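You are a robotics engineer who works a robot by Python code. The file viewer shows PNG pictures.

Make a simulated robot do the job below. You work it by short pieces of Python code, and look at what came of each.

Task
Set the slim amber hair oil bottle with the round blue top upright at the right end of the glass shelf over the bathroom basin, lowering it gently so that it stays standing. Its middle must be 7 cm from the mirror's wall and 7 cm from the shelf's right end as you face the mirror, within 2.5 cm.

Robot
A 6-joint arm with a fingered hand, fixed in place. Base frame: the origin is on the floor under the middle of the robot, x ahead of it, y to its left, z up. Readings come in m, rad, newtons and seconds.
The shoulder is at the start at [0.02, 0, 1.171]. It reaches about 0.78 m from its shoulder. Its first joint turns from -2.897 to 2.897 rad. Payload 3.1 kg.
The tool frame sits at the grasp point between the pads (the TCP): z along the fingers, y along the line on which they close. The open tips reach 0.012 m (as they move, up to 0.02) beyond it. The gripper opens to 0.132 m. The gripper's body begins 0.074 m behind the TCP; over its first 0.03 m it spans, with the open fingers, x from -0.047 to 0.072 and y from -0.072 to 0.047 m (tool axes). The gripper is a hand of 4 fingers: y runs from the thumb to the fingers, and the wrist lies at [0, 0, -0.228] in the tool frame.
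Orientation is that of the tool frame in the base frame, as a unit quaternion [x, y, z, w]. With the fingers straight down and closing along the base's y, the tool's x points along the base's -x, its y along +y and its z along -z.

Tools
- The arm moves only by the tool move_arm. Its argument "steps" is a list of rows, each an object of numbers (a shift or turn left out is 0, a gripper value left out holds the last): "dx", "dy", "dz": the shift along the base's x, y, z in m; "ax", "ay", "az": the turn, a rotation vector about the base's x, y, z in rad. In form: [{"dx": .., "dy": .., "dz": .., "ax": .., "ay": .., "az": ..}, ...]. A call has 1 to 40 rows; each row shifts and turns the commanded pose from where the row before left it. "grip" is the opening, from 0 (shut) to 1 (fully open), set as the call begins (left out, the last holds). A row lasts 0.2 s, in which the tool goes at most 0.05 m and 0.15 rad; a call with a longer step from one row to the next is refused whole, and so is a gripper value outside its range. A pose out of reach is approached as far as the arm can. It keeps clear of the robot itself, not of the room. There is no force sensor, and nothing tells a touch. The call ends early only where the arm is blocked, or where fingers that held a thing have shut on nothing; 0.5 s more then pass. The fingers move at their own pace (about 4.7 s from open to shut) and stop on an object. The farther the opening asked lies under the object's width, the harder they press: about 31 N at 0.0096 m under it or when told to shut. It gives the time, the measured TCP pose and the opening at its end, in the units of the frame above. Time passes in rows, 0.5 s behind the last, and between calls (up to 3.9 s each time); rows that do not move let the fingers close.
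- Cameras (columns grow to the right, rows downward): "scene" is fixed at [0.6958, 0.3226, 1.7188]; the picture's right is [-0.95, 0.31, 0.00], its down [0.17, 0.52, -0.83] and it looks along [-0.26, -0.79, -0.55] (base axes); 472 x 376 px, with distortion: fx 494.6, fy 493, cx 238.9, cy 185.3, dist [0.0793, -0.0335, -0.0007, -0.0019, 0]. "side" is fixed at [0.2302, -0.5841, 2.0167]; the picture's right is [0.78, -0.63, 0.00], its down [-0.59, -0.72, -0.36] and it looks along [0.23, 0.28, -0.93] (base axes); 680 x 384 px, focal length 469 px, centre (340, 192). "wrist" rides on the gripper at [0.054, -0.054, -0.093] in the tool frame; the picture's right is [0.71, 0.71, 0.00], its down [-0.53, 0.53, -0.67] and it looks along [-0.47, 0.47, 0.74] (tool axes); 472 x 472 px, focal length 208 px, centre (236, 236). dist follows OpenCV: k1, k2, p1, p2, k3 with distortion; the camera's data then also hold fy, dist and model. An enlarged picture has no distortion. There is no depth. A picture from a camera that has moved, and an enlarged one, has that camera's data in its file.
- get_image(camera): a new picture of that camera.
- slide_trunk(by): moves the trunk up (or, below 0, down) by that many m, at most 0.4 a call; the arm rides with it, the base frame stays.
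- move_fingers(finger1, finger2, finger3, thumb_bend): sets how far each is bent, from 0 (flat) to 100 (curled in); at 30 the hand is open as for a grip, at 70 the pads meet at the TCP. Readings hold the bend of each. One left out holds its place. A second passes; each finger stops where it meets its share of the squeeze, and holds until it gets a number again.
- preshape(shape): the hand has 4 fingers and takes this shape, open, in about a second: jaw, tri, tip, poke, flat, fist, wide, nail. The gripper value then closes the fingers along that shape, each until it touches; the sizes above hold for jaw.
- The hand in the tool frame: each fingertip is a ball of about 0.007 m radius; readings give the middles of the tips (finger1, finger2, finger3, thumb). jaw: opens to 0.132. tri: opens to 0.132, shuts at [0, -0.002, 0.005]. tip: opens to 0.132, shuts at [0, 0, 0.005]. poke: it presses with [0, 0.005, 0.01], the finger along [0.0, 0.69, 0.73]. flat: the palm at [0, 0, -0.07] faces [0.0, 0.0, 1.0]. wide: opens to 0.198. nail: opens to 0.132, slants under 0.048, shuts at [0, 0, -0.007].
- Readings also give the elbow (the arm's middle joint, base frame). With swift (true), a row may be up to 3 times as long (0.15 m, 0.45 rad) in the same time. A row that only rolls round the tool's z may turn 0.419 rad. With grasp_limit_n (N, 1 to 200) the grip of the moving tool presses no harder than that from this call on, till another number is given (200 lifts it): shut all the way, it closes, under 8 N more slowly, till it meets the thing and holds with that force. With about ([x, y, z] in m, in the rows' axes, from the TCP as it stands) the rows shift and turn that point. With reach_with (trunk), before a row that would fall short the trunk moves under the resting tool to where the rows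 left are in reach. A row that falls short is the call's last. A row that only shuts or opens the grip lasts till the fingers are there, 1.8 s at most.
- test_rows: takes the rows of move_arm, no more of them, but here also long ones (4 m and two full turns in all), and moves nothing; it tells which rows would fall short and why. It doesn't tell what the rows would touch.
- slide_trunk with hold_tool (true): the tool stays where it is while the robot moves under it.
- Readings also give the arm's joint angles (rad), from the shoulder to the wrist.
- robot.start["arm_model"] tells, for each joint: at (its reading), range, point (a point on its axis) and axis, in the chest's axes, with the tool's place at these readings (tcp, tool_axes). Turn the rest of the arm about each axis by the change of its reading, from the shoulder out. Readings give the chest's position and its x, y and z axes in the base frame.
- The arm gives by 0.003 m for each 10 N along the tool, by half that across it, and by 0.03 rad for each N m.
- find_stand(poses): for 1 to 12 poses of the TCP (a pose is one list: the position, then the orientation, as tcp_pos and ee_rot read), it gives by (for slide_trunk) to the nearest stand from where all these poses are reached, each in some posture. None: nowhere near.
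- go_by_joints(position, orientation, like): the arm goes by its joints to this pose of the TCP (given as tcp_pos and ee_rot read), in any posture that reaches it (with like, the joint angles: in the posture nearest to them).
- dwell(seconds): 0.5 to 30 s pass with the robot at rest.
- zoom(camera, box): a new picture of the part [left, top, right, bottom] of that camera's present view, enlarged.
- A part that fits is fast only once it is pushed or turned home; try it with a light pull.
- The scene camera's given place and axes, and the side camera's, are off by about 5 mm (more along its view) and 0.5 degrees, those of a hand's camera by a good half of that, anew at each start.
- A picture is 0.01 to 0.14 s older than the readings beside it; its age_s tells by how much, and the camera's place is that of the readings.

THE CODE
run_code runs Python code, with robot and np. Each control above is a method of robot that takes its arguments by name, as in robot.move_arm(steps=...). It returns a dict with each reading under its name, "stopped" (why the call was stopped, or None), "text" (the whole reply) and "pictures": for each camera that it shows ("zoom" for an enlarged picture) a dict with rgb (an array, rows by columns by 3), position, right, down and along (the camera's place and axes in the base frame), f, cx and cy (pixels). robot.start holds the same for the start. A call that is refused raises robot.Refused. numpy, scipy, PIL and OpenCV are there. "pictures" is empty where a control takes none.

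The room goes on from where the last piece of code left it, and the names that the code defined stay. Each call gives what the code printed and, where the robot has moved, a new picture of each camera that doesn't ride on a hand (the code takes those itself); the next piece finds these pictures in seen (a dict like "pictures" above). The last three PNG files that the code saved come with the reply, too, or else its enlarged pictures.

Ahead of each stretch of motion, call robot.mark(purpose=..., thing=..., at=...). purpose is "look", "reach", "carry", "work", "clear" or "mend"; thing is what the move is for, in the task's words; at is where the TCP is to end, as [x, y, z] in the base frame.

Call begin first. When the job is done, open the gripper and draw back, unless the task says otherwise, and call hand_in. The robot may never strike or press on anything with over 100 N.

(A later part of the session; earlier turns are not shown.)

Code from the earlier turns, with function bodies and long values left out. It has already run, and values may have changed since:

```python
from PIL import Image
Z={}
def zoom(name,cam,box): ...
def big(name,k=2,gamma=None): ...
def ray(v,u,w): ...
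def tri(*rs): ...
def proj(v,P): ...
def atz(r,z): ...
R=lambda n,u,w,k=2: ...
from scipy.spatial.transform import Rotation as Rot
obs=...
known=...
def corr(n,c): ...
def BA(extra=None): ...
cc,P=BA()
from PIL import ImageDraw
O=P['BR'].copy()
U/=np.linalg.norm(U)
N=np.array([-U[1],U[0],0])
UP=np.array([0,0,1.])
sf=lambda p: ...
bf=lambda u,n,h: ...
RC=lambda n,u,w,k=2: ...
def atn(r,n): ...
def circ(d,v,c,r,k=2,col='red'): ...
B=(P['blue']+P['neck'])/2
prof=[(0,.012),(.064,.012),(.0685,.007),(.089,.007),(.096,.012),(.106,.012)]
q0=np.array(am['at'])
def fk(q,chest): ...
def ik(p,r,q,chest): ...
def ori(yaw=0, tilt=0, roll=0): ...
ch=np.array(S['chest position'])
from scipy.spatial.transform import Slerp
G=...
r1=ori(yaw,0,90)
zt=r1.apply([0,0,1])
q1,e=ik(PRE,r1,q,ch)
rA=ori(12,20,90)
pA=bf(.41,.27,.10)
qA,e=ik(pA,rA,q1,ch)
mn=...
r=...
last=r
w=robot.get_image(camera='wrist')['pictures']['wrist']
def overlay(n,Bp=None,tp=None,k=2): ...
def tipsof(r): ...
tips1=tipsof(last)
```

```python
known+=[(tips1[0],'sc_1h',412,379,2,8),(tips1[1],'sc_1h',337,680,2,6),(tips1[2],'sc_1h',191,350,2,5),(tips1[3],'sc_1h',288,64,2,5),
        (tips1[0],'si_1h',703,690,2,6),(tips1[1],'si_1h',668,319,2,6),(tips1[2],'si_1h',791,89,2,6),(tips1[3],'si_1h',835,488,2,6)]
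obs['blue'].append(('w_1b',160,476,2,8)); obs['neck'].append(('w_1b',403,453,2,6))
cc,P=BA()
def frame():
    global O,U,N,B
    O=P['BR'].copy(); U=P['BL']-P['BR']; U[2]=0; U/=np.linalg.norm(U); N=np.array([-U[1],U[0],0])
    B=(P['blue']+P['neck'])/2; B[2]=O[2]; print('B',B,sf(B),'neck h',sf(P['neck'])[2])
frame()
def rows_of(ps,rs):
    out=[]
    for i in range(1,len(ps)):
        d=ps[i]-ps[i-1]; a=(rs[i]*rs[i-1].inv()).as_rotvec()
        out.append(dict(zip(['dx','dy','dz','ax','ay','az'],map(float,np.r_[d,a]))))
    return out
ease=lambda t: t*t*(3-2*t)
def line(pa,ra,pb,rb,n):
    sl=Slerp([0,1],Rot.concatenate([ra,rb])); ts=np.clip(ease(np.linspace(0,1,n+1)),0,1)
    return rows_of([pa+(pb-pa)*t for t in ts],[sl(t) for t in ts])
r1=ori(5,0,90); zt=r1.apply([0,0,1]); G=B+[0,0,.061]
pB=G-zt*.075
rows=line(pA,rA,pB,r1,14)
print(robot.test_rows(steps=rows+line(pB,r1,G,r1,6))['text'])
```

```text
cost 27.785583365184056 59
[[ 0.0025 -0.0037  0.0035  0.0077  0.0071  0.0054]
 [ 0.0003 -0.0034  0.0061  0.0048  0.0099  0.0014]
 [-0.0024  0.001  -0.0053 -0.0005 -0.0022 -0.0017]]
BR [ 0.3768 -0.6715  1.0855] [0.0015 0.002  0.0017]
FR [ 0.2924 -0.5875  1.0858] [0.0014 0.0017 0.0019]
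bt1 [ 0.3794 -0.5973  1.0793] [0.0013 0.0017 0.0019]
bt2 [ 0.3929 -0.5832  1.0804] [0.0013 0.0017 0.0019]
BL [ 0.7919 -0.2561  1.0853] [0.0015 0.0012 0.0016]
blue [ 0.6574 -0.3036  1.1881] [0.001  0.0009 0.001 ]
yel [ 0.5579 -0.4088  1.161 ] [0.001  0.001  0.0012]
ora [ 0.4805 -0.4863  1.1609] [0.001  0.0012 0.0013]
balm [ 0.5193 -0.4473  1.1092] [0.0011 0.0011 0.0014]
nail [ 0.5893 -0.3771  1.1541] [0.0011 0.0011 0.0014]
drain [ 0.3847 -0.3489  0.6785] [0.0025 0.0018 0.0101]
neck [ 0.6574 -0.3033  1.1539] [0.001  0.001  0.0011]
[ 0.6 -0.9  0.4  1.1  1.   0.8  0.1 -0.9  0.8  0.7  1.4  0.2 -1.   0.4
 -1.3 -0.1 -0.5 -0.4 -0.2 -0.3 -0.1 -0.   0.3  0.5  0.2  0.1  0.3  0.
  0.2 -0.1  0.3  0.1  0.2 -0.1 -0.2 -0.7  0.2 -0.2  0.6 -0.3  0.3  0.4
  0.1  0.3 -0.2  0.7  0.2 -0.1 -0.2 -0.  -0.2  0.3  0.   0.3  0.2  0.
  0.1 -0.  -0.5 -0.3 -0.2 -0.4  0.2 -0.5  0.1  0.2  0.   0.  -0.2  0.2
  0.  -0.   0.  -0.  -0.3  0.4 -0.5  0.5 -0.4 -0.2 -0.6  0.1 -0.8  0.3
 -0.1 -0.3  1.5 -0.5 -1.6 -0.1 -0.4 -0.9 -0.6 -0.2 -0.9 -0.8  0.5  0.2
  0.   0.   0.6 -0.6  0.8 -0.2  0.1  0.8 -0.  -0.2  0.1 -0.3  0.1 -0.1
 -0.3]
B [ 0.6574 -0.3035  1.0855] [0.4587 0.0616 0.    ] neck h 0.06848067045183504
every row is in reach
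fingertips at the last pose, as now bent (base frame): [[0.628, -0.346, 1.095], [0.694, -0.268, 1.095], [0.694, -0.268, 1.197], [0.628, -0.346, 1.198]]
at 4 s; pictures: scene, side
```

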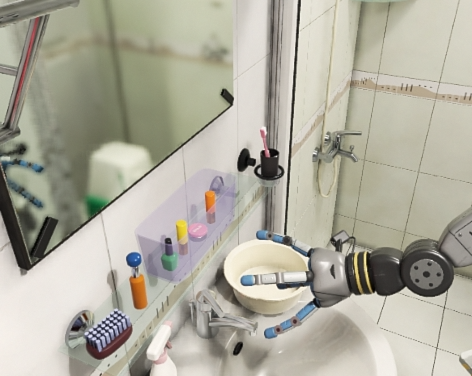

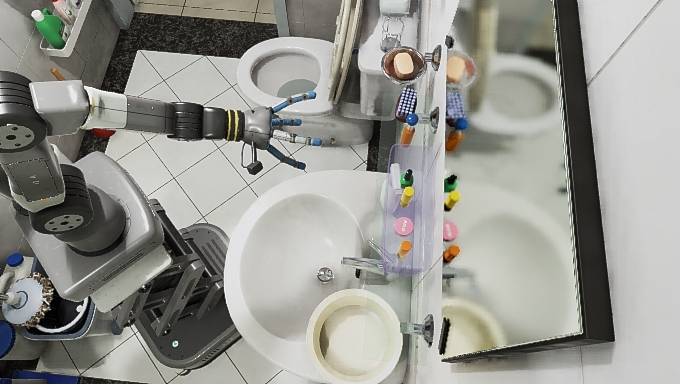

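```python
robot.mark(purpose='reach',thing='amber hair oil bottle',at=[float(a) for a in G])
last=robot.move_arm(steps=rows,grip=0.52); print(last['text']); print(pB,r1.as_quat())
tips2=tipsof(last); print([sf(t) for t in tips2])
prof=[(0.001,.0115),(.062,.0117),(.0685,.007),(.087,.007),(.097,.0118),(.106,.0118)]
zoom('w_2b','wrist',[130,80,330,280]); overlay('w_2b',B,tips2)
zoom('sc_2h','scene',[105,225,255,345]); overlay('sc_2h',B,tips2)
zoom('si_2h','side',[290,85,450,175]); overlay('si_2h',B,tips2)
```

```text
t: 7.3
tcp_pos: [0.6013, -0.2569, 1.146]
ee_rot: [-0.033, 0.707, -0.477, 0.521]
width: 0.0682
shape: jaw
bend: [50.0, 50.0, 50.0, 49.0]
fingertips: [[0.04, -0.0002, 0.0041], [0.0006, 0.0401, 0.0049], [-0.04, -0.0004, 0.0055], [0.0004, -0.0415, 0.0056]]
joint angles: [0.267, 0.808, 0.0, 1.651, 0.531, -0.96, -2.683]
elbow: [0.2351, -0.0565, 1.3359]
joints allow a turn about the tool's z of: [5.585, -0.175]
trunk travel left (down, up): [-0.296, 0.09]
chest position: [0.0013, 0.0003, 1.17]
chest axes: [[1.0, 0.0, -0.0013], [0.0, 1.0, -0.0003], [0.0013, 0.0003, 1.0]]
[ 0.5999 -0.2553  1.1465] [ 0.031  -0.7064  0.4776 -0.5214]
[array([0.424 , 0.1276, 0.0325]), array([0.4802, 0.1319, 0.0317]), array([0.4805, 0.1312, 0.089 ]), array([0.4231, 0.1259, 0.0897])]
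w_2b (472, 472, 3) {'position': array([ 0.4807, -0.2559,  1.1458]), 'right': array([-0.0028, -0.0024, -1.    ]), 'down': array([-0.0376,  0.9993, -0.0023]), 'along': array([ 0.9993,  0.0376, -0.0029]), 'f': 491.4, 'cx': 250.2, 'cy': 368.2, 'age_s': 0.048}
w_2b [772.2458 464.7552]
w_2b [705.8331 809.6932]
w_2b [325.7737 805.7893]
w_2b [260.81   447.2143]
sc_2h (376, 472, 3) {'position': array([0.6958, 0.3226, 1.7188]), 'right': array([-0.9495,  0.3139,  0.    ]), 'down': array([ 0.1731,  0.5237, -0.8341]), 'along': array([-0.2618, -0.792 , -0.5516]), 'f': 1557.3, 'cx': 419.8, 'cy': -124.8, 'age_s': 0.072}
sc_2h [492.2129 410.4922]
sc_2h [390.5011 561.9494]
sc_2h [368.7969 397.8165]
sc_2h [474.7656 245.7796]
si_2h (384, 680, 3) {'position': array([ 0.2302, -0.5841,  2.0167]), 'right': array([ 0.7778, -0.6286,  0.    ]), 'down': array([-0.5858, -0.7249, -0.3623]), 'along': array([ 0.2278,  0.2818, -0.932 ]), 'f': 1993.9, 'cx': 212.5, 'cy': 455.5, 'age_s': 0.092}
si_2h [729.4784 534.9368]
si_2h [728.4022 339.1733]
si_2h [750.1097 220.1851]
si_2h [755.5878 429.3644]
at 7 s; pictures: scene, side, w_2b.png, sc_2h.png, si_2h.png
```

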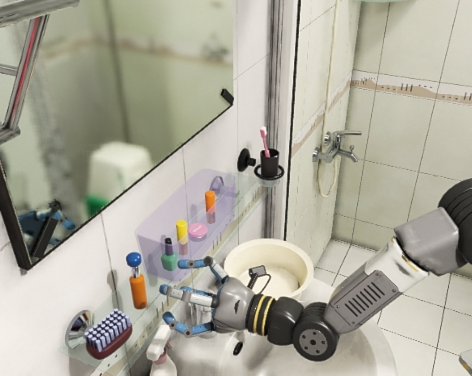

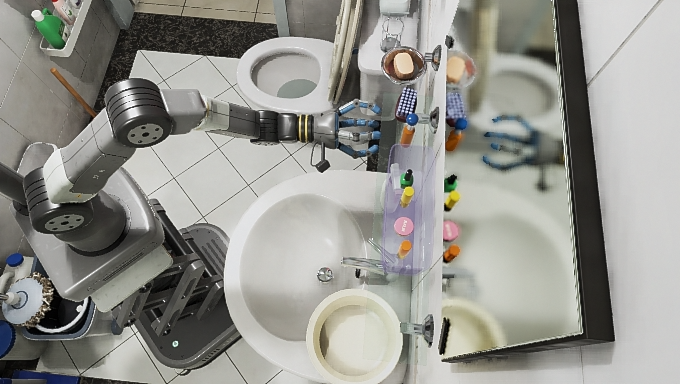

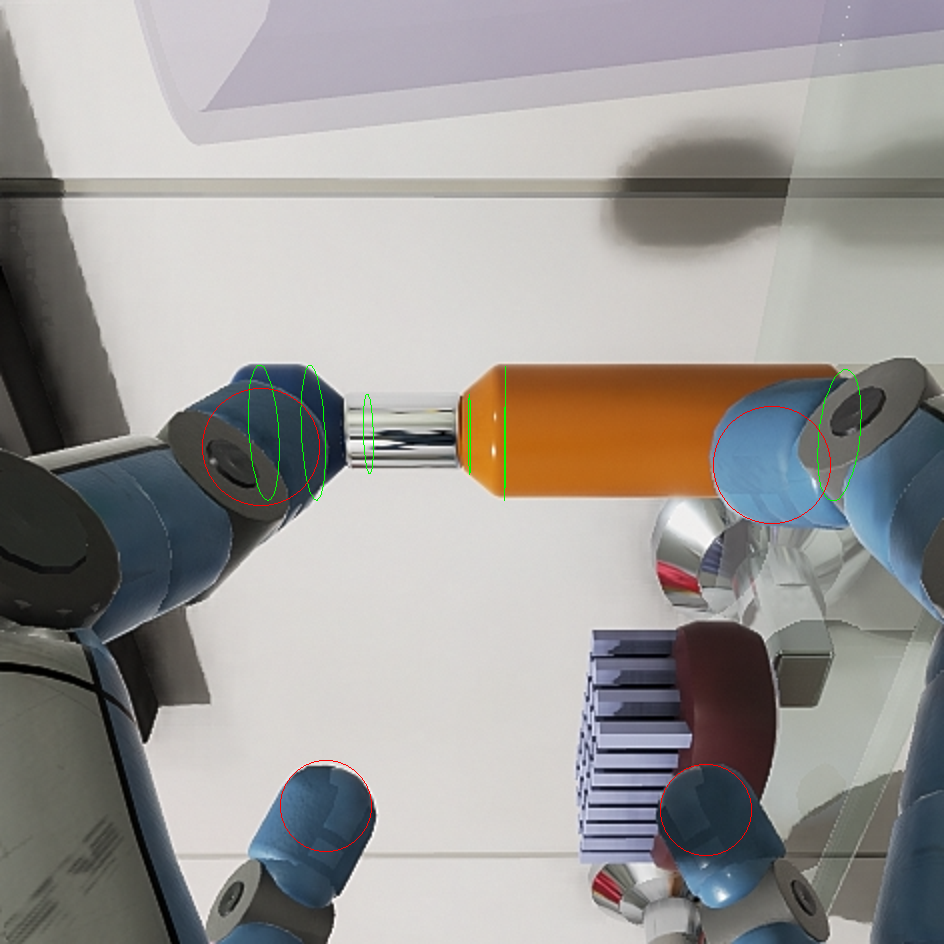

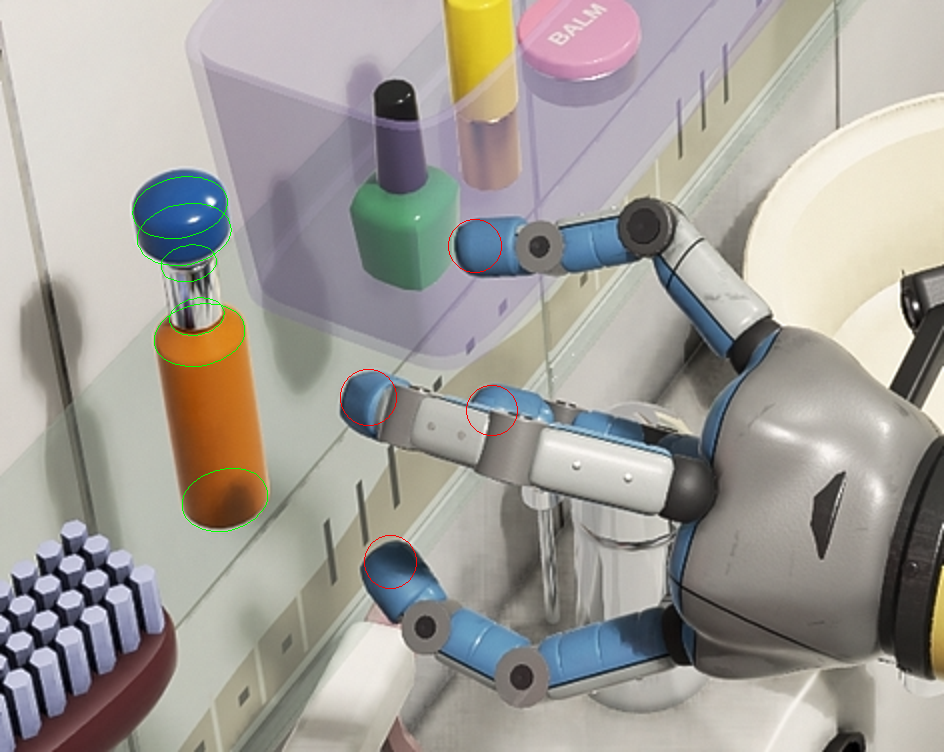

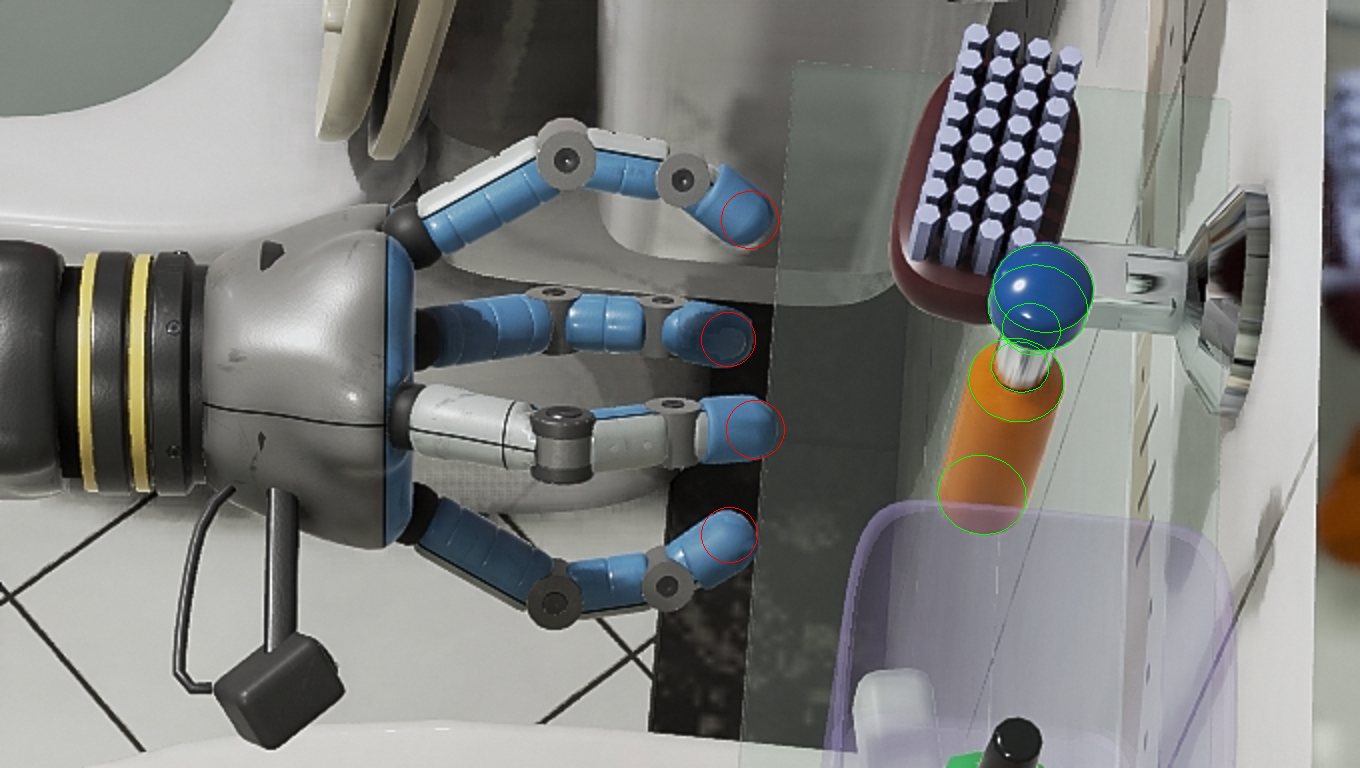

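```python
Rn=Rot.from_quat(last['ee_rot']); pn=np.array(last['tcp_pos'])
tf=lambda p: Rn.inv().apply(p-pn)
def on_plane(r,nrm,off):
    p,d=r; nn=Rn.apply(nrm); return tf(p+d*(off-(p-pn)@nn)/(d@nn))
# knuckle side faces
print('thumb mid',on_plane(RC('sc_2h',645,228),[1,0,0],-.009),'outer',on_plane(RC('sc_2h',645,198),[1,0,0],-.009),'distal',on_plane(RC('sc_2h',539,246),[1,0,0],-.008))
print('f1 mid',on_plane(RC('si_2h',553,603),[0,1,0],-.008),'outer',on_plane(RC('si_2h',553,630),[0,1,0],-.008),'distal',on_plane(RC('si_2h',667,586),[0,1,0],-.008))
print('f3 mid',on_plane(RC('si_2h',566,160),[0,1,0],-.008))
rim=[sf(atz(RC('si_2h',u,v),O[2]+.10)) for u,v in [(1100,516),(1000,508),(910,501),(885,505),(865,522),(853,548),(846,590),(830,720)]]
print(np.array(rim))
zoom('si_2c','side',[370,132,440,172]); big('si_2c')
for yaw in (5,2,0,-3):
    rr=ori(yaw,0,90); z_=rr.apply([0,0,1]); g=B+[0,0,.061]-z_*.003
    print(yaw,robot.test_rows(steps=line(pB,r1,g,rr,6)+line(g,rr,g+[0,0,.012],rr,2))['text'])
```

```text
thumb mid [-0.009  -0.0568 -0.0412] outer [-0.009  -0.064  -0.0392] distal [-0.008  -0.0457 -0.0147]
f1 mid [ 0.0559 -0.008  -0.0399] outer [ 0.063  -0.008  -0.0397] distal [ 0.051  -0.008  -0.0115]
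f3 mid [-0.0558 -0.008  -0.0398]
[[0.4032 0.0451 0.1   ]
 [0.4028 0.0684 0.1   ]
 [0.4025 0.0893 0.1   ]
 [0.4008 0.095  0.1   ]
 [0.3959 0.0994 0.1   ]
 [0.3889 0.1018 0.1   ]
 [0.378  0.1027 0.1   ]
 [0.3448 0.1043 0.1   ]]
si_2c (384, 680, 3) {'position': array([ 0.2302, -0.5841,  2.0167]), 'right': array([ 0.7778, -0.6286,  0.    ]), 'down': array([-0.5858, -0.7249, -0.3623]), 'along': array([ 0.2278,  0.2818, -0.932 ]), 'f': 4503.8, 'cx': -284.0, 'cy': 576.0, 'age_s': 0.092}
5 every row is in reach
fingertips at the last pose, as now bent (base frame): [[0.641, -0.326, 1.13], [0.677, -0.283, 1.13], [0.677, -0.283, 1.187], [0.64, -0.327, 1.187]]
2 every row is in reach
fingertips at the last pose, as now bent (base frame): [[0.639, -0.325, 1.13], [0.678, -0.284, 1.13], [0.678, -0.284, 1.187], [0.639, -0.326, 1.187]]
0 every row is in reach
fingertips at the last pose, as now bent (base frame): [[0.639, -0.325, 1.13], [0.679, -0.285, 1.13], [0.679, -0.285, 1.187], [0.638, -0.325, 1.187]]
-3 every row is in reach
fingertips at the last pose, as now bent (base frame): [[0.638, -0.324, 1.13], [0.68, -0.286, 1.13], [0.68, -0.286, 1.187], [0.637, -0.325, 1.187]]
at 7 s; pictures: scene, side, si_2c.png
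```

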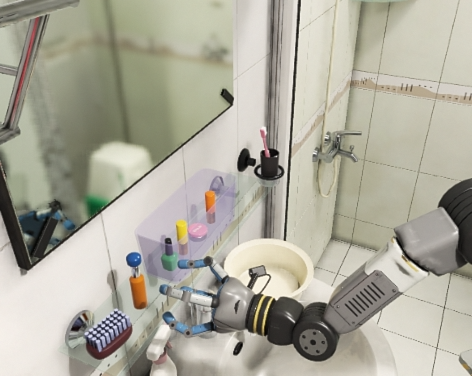

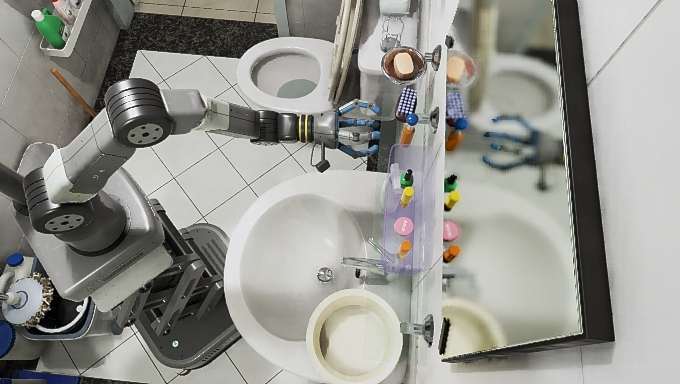

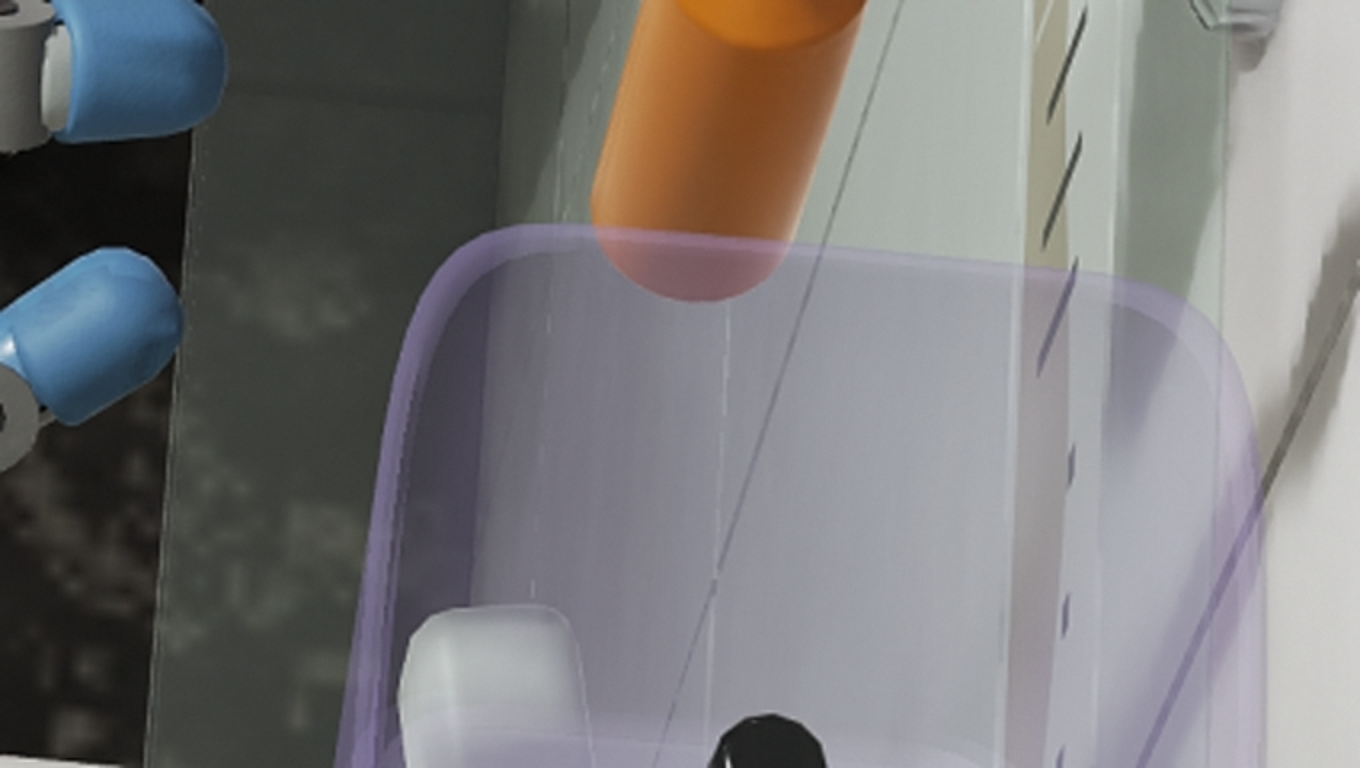

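```python
for h in (.01,.02): print(h,[sf(atz(RC('si_2h',u,v),O[2]+h)) for u,v in [(990,322),(950,315),(910,295)]],sf(atz(RC('sc_2h',177,655),O[2]+h)))
r2=ori(3.5,0,90); z2=r2.apply([0,0,1]); HG=.0645; G=B+[0,0,HG]-z2*.004
print(ik(G,r2,np.array(last['joint angles']),ch))
robot.mark(purpose='reach',thing='amber hair oil bottle',at=[float(a) for a in G])
last=robot.move_arm(steps=line(pn,Rn,G,r2,9),grip=0.44); print(last['text']); print(G,r2.as_quat())
tips3=tipsof(last); print([sf(t) for t in tips3],sf(B))
zoom('w_3b','wrist',[120,130,360,370]); overlay('w_3b',B,tips3)
zoom('sc_3h','scene',[85,235,215,340]); overlay('sc_3h',B,tips3)
zoom('si_3h','side',[340,95,465,165]); overlay('si_3h',B,tips3)
```

```text
0.01 [array([0.5051, 0.063 , 0.01  ]), array([0.5061, 0.0736, 0.01  ]), array([0.511 , 0.0844, 0.01  ])] [0.5143 0.0878 0.01  ]
0.02 [array([0.4992, 0.0641, 0.02  ]), array([0.5002, 0.0746, 0.02  ]), array([0.5051, 0.0853, 0.02  ])] [0.5209 0.094  0.02  ]
(array([ 0.3119,  1.0179,  0.    ,  1.2018,  0.6263, -0.7521, -2.8428]), np.float64(7.251166338362415e-08))
t: 10.1
tcp_pos: [0.6525, -0.2984, 1.151]
ee_rot: [-0.02, 0.706, -0.482, 0.518]
width: 0.058
shape: jaw
bend: [52.0, 52.0, 52.0, 52.0]
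fingertips: [[0.0363, 0.0004, 0.0055], [0.0006, 0.0365, 0.0046], [-0.036, 0.0, 0.0053], [0.0008, -0.0358, 0.005]]
joint angles: [0.314, 0.998, 0.0, 1.234, 0.611, -0.763, -2.819]
elbow: [0.2554, -0.0769, 1.292]
joints allow a turn about the tool's z of: [5.76, -0.175]
trunk travel left (down, up): [-0.296, 0.09]
chest position: [0.0015, 0.0002, 1.17]
chest axes: [[1.0, 0.0, -0.0015], [0.0, 1.0, -0.0002], [0.0015, 0.0002, 1.0]]
[ 0.6544 -0.3008  1.15  ] [ 0.0218 -0.7068  0.4844 -0.5151]
[array([0.434 , 0.0615, 0.0394]), array([0.4847, 0.0657, 0.0395]), array([0.4844, 0.065 , 0.0912]), array([0.4331, 0.0621, 0.0901])] [0.4587 0.0616 0.    ]
w_3b (472, 472, 3) {'position': array([ 0.5315, -0.2947,  1.1496]), 'right': array([ 0.0055,  0.0033, -1.    ]), 'down': array([-0.0103,  0.9999,  0.0033]), 'along': array([0.9999, 0.0102, 0.0055]), 'f': 409.5, 'cx': 228.1, 'cy': 208.5, 'age_s': 0.051}
w_3b [658.209  211.4735]
w_3b [613.5575 472.5039]
w_3b [325.3014 469.1269]
w_3b [290.8361 208.9917]
sc_3h (376, 472, 3) {'position': array([0.6958, 0.3226, 1.7188]), 'right': array([-0.9495,  0.3139,  0.    ]), 'down': array([ 0.1731,  0.5237, -0.8341]), 'along': array([-0.2618, -0.792 , -0.5516]), 'f': 1778.0, 'cx': 552.3, 'cy': -177.8, 'age_s': 0.075}
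sc_3h [446.1313 315.9619]
sc_3h [331.7004 462.2071]
sc_3h [302.0256 292.1404]
sc_3h [428.0011 152.3062]
si_3h (384, 680, 3) {'position': array([ 0.2302, -0.5841,  2.0167]), 'right': array([ 0.7778, -0.6286,  0.    ]), 'down': array([-0.5858, -0.7249, -0.3623]), 'along': array([ 0.2278,  0.2818, -0.932 ]), 'f': 2552.1, 'cx': 0.0, 'cy': 529.3, 'age_s': 0.095}
si_3h [734.5623 546.8192]
si_3h [725.9215 318.0518]
si_3h [767.7086 182.4824]
si_3h [770.4001 425.2641]
at 10 s; pictures: scene, side, w_3b.png, sc_3h.png, si_3h.png
```

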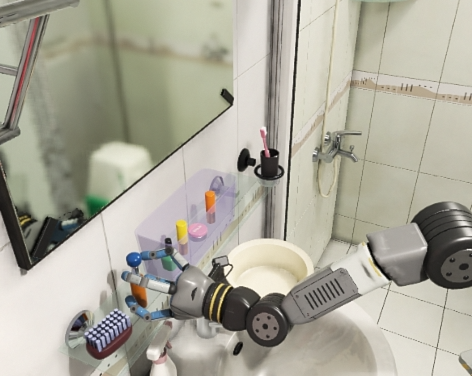

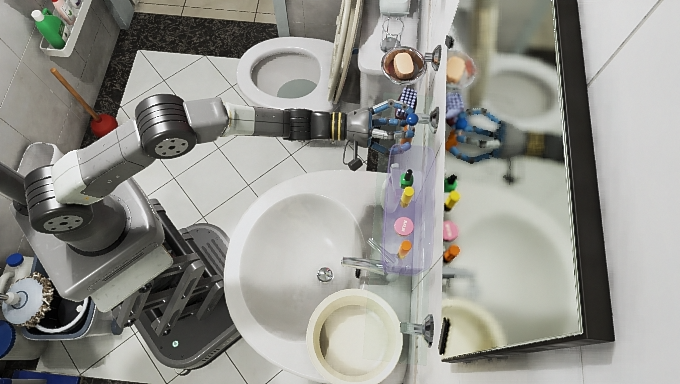

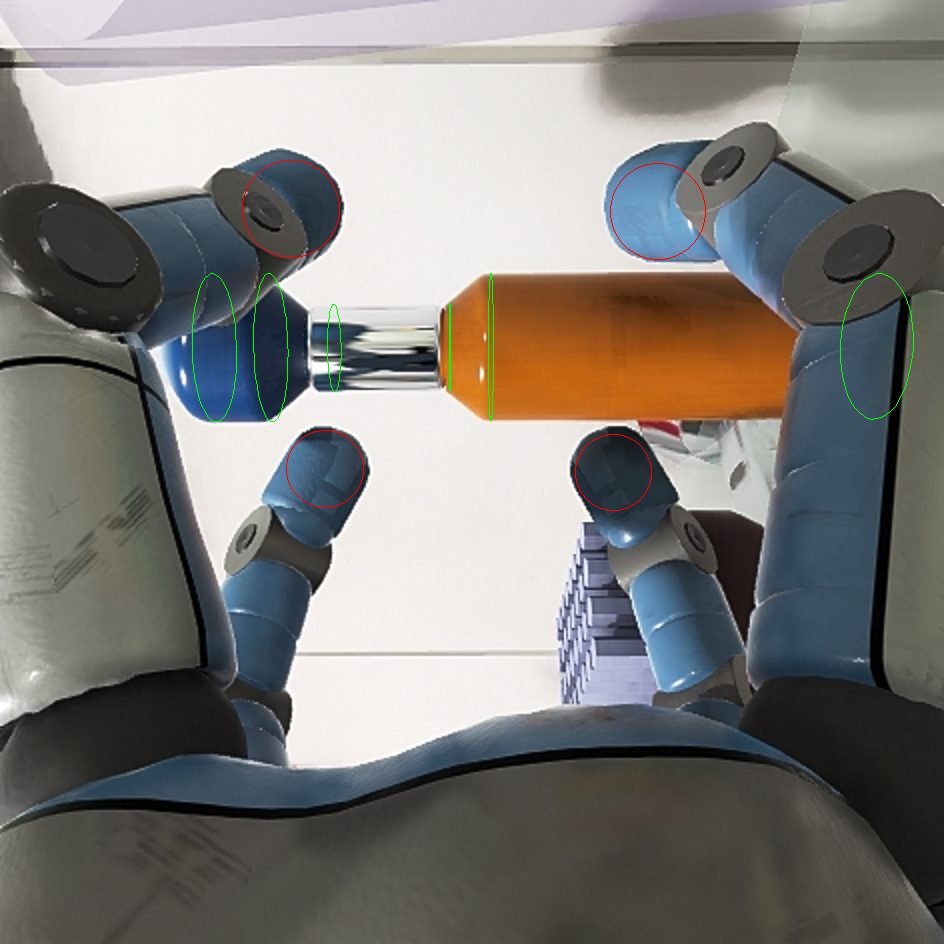

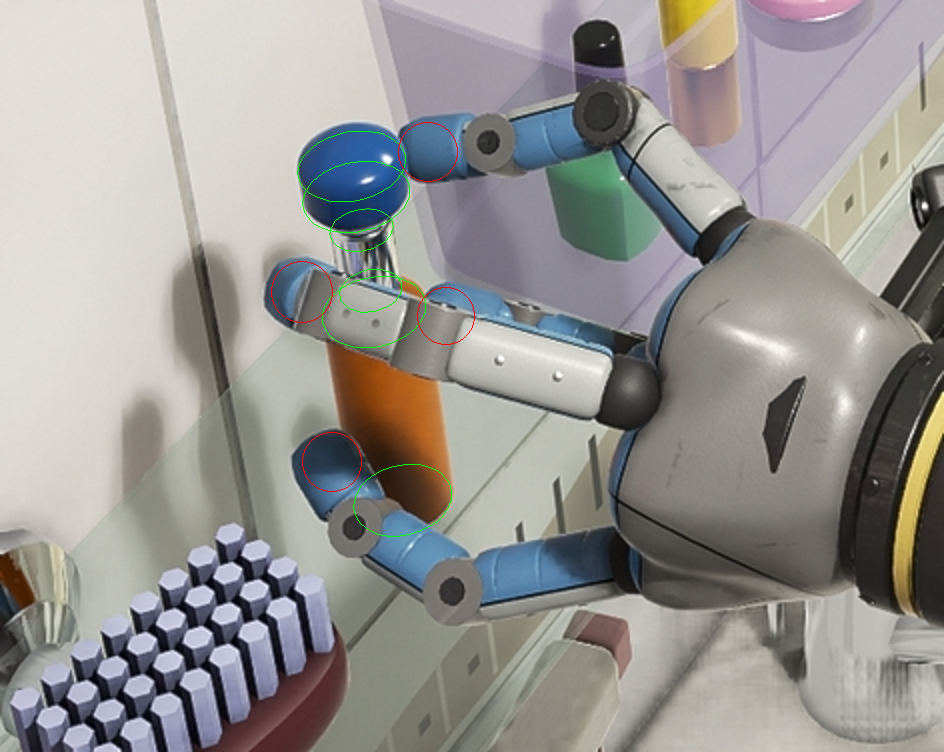

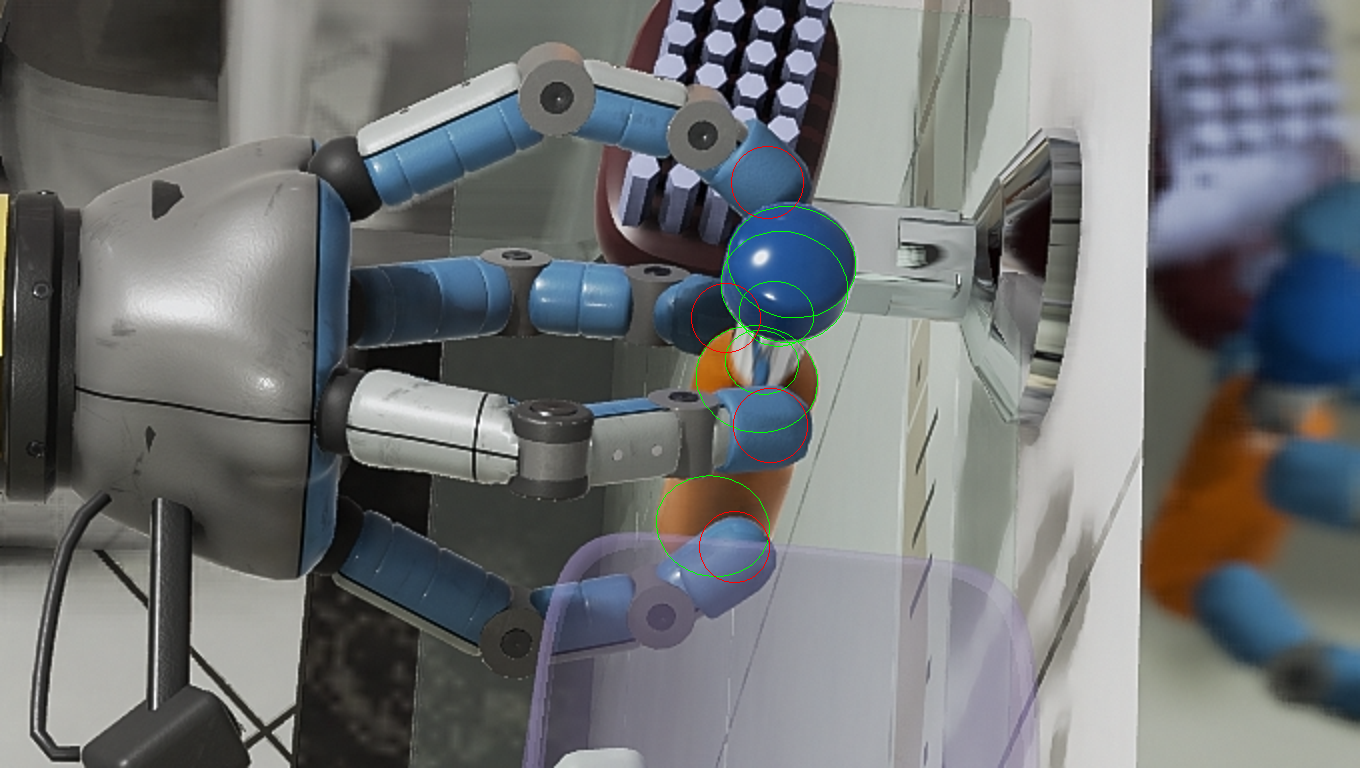

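```python
cp=pB+(G-pn); cr=(r2*Rn.inv())*r1
d=z2*.003-U*.0004
robot.mark(purpose='reach',thing='amber hair oil bottle',at=[float(a) for a in G])
rows=rows_of([cp,cp+d],[cr,cr])+[{} for _ in range(10)]
rows=[dict(dx=0.,dy=0.,dz=0.)|r for r in rows]
last=robot.move_arm(steps=rows,grip=0,grasp_limit_n=7); cp=cp+d; print(last['text'])
tips4=tipsof(last); print([sf(t) for t in tips4],sf(B))
zoom('w_4b','wrist',[120,130,360,370]); overlay('w_4b',B,tips4)
zoom('sc_4h','scene',[85,235,215,340]); overlay('sc_4h',B,tips4)
zoom('si_4h','side',[340,95,465,165]); overlay('si_4h',B,tips4)
```

```text
t: 12.4
tcp_pos: [0.6546, -0.3, 1.1494]
ee_rot: [-0.02, 0.706, -0.483, 0.518]
width: 0.025
shape: jaw
bend: [60.0, 60.0, 64.0, 64.0]
fingertips: [[0.023, -0.0003, 0.0046], [-0.0001, 0.0232, 0.0052], [-0.0165, -0.0002, 0.0049], [0.0004, -0.0144, 0.0052]]
joint angles: [0.314, 1.009, 0.0, 1.211, 0.618, -0.752, -2.827]
elbow: [0.2571, -0.0799, 1.2899]
joints allow a turn about the tool's z of: [5.76, -0.175]
trunk travel left (down, up): [-0.296, 0.09]
chest position: [0.0015, 0.0001, 1.17]
chest axes: [[1.0, 0.0, -0.0015], [0.0, 1.0, -0.0002], [0.0015, 0.0002, 1.0]]
[array([0.4431, 0.0604, 0.0478]), array([0.4761, 0.0619, 0.0477]), array([0.4709, 0.0619, 0.0758]), array([0.449 , 0.0602, 0.0738])] [0.4587 0.0616 0.    ]
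w_4b (472, 472, 3) {'position': array([ 0.5355, -0.2972,  1.1493]), 'right': array([ 0.0041,  0.0042, -1.    ]), 'down': array([-0.0099,  0.9999,  0.0041]), 'along': array([0.9999, 0.0099, 0.0042]), 'f': 409.5, 'cx': 228.1, 'cy': 208.5, 'age_s': 0.054}
w_4b [590.4112 274.5592]
w_4b [570.2904 439.3388]
w_4b [403.3873 418.8029]
w_4b [410.0653 307.1751]
sc_4h (376, 472, 3) {'position': array([0.6958, 0.3226, 1.7188]), 'right': array([-0.9495,  0.3139,  0.    ]), 'down': array([ 0.1731,  0.5237, -0.8341]), 'along': array([-0.2618, -0.792 , -0.5516]), 'f': 1778.0, 'cx': 552.3, 'cy': -177.8, 'age_s': 0.044}
sc_4h [416.0334 312.6389]
sc_4h [336.5708 406.0374]
sc_4h [335.7869 300.8624]
sc_4h [388.4606 245.2358]
si_4h (384, 680, 3) {'position': array([ 0.2302, -0.5841,  2.0167]), 'right': array([ 0.7778, -0.6286,  0.    ]), 'down': array([-0.5858, -0.7249, -0.3623]), 'along': array([ 0.2278,  0.2818, -0.932 ]), 'f': 2552.1, 'cx': 0.0, 'cy': 529.3, 'age_s': 0.064}
si_4h [748.8074 485.8429]
si_4h [749.0773 337.0241]
si_4h [768.9228 287.1826]
si_4h [770.9832 394.0274]
at 12 s; pictures: scene, side, w_4b.png, sc_4h.png, si_4h.png
```

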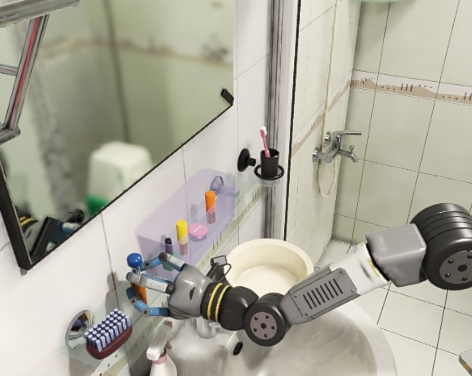

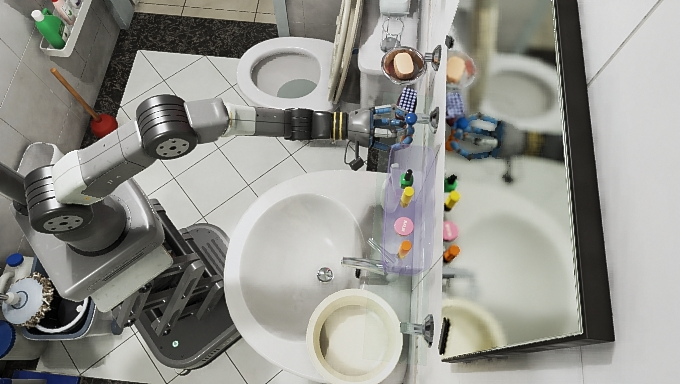

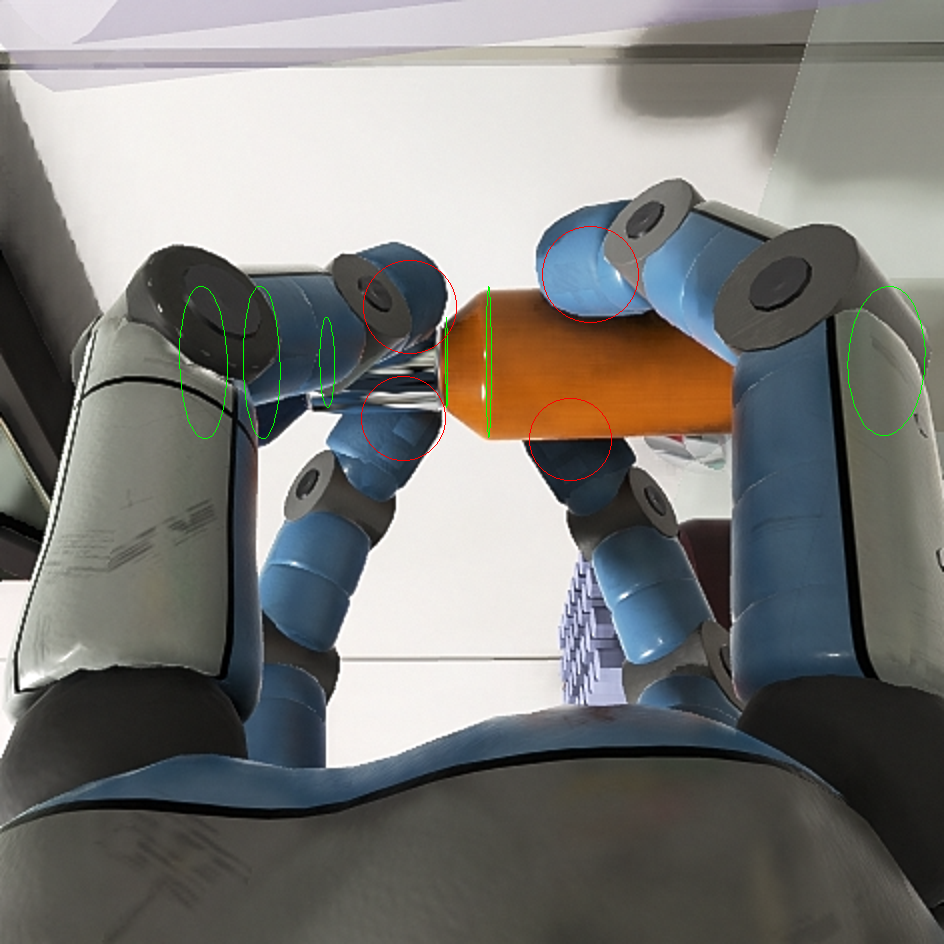

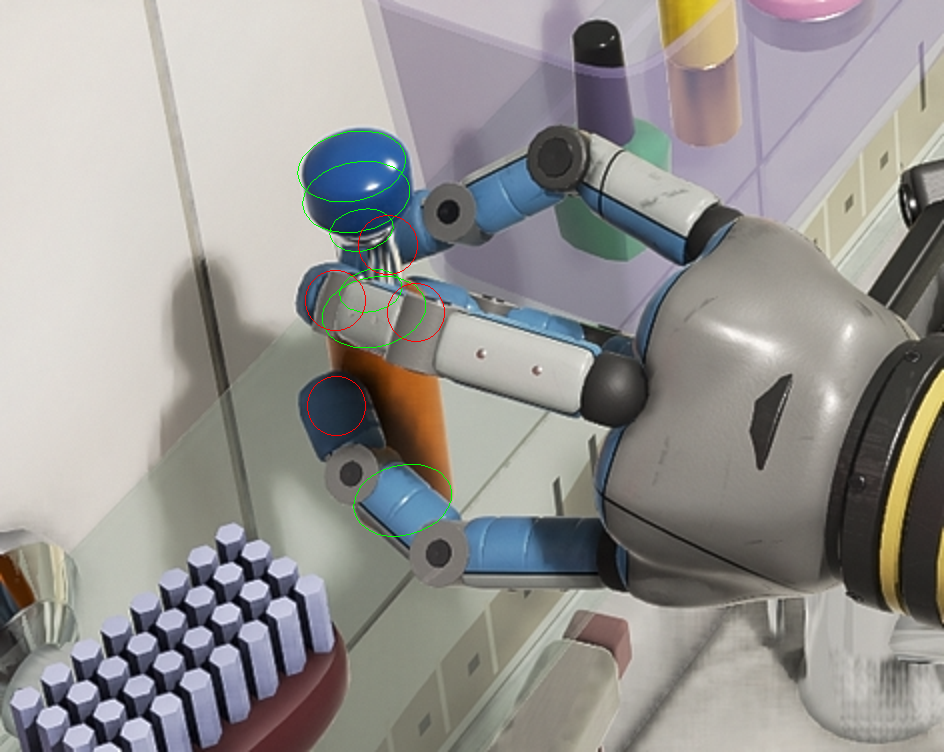

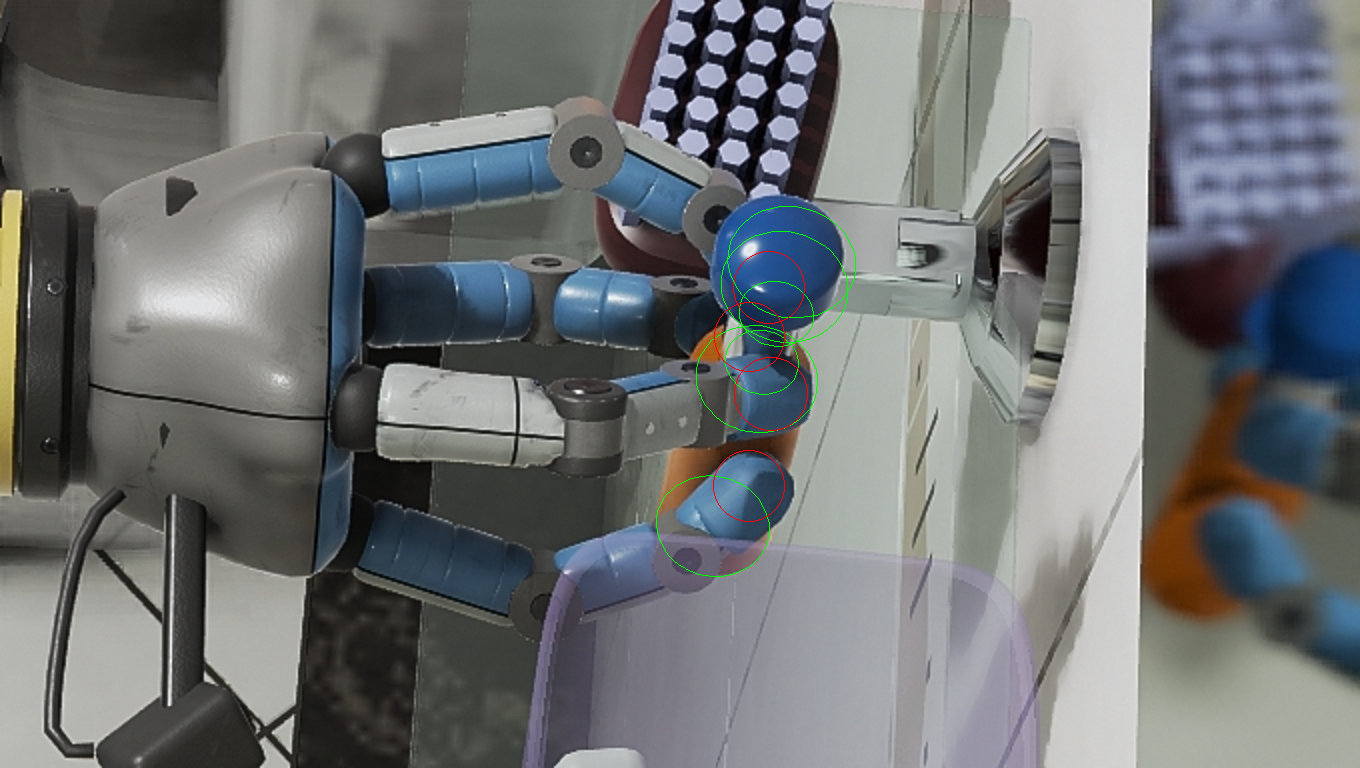

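```python
grasp=last; cp_g=cp.copy(); cr_g=cr
TGT=bf(.07,.061,0)
robot.mark(purpose='carry',thing='amber hair oil bottle',at=[float(a) for a in TGT+[0,0,HG]+N*.004])
ps=[cp+UP*h-z2*b for h,b in [(0,0),(.002,0),(.006,.001),(.011,.004),(.015,.010),(.017,.017),(.018,.021)]]
last=robot.move_arm(steps=rows_of(ps,[cr]*len(ps))); cp=ps[-1]; print(last['text'])
def held(r):
    return np.array(r['tcp_pos'])+(Rot.from_quat(r['ee_rot'])*Rot.from_quat(grasp['ee_rot']).inv()).apply(B-np.array(grasp['tcp_pos']))
Bh=held(last)
zoom('w_5b','wrist',[120,130,360,370]); overlay('w_5b',Bh)
zoom('sc_5h','scene',[90,230,220,335]); overlay('sc_5h',Bh)
zoom('si_5h','side',[340,90,465,160]); overlay('si_5h',Bh)
```

```text
t: 14.1
tcp_pos: [0.6388, -0.286, 1.1698]
ee_rot: [-0.017, 0.706, -0.485, 0.515]
width: 0.024
shape: jaw
bend: [61.0, 61.0, 67.0, 65.0]
fingertips: [[0.0222, -0.0003, 0.0056], [0.0, 0.0221, 0.0045], [-0.0137, -0.0004, 0.0026], [0.0004, -0.0117, 0.0032]]
joint angles: [0.293, 0.902, 0.0, 1.353, 0.635, -0.794, -2.827]
elbow: [0.2454, -0.0655, 1.3144]
joints allow a turn about the tool's z of: [5.76, -0.175]
trunk travel left (down, up): [-0.296, 0.09]
chest position: [0.0015, 0.0001, 1.17]
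chest axes: [[1.0, 0.0, -0.0015], [0.0, 1.0, -0.0002], [0.0015, 0.0002, 1.0]]
w_5b (472, 472, 3) {'position': array([ 0.5189, -0.2819,  1.167 ]), 'right': array([ 0.0051,  0.0023, -1.    ]), 'down': array([-0.0011,  1.    ,  0.0023]), 'along': array([1.    , 0.0011, 0.0051]), 'f': 409.5, 'cx': 228.1, 'cy': 208.5, 'age_s': 0.039}
sc_5h (376, 472, 3) {'position': array([0.6958, 0.3226, 1.7188]), 'right': array([-0.9495,  0.3139,  0.    ]), 'down': array([ 0.1731,  0.5237, -0.8341]), 'along': array([-0.2618, -0.792 , -0.5516]), 'f': 1778.0, 'cx': 534.8, 'cy': -160.1, 'age_s': 0.096}
si_5h (384, 680, 3) {'position': array([ 0.2302, -0.5841,  2.0167]), 'right': array([ 0.7778, -0.6286,  0.    ]), 'down': array([-0.5858, -0.7249, -0.3623]), 'along': array([ 0.2278,  0.2818, -0.932 ]), 'f': 2552.1, 'cx': 0.0, 'cy': 556.5, 'age_s': 0.049}
at 14 s; pictures: scene, side, w_5b.png, sc_5h.png, si_5h.png
```

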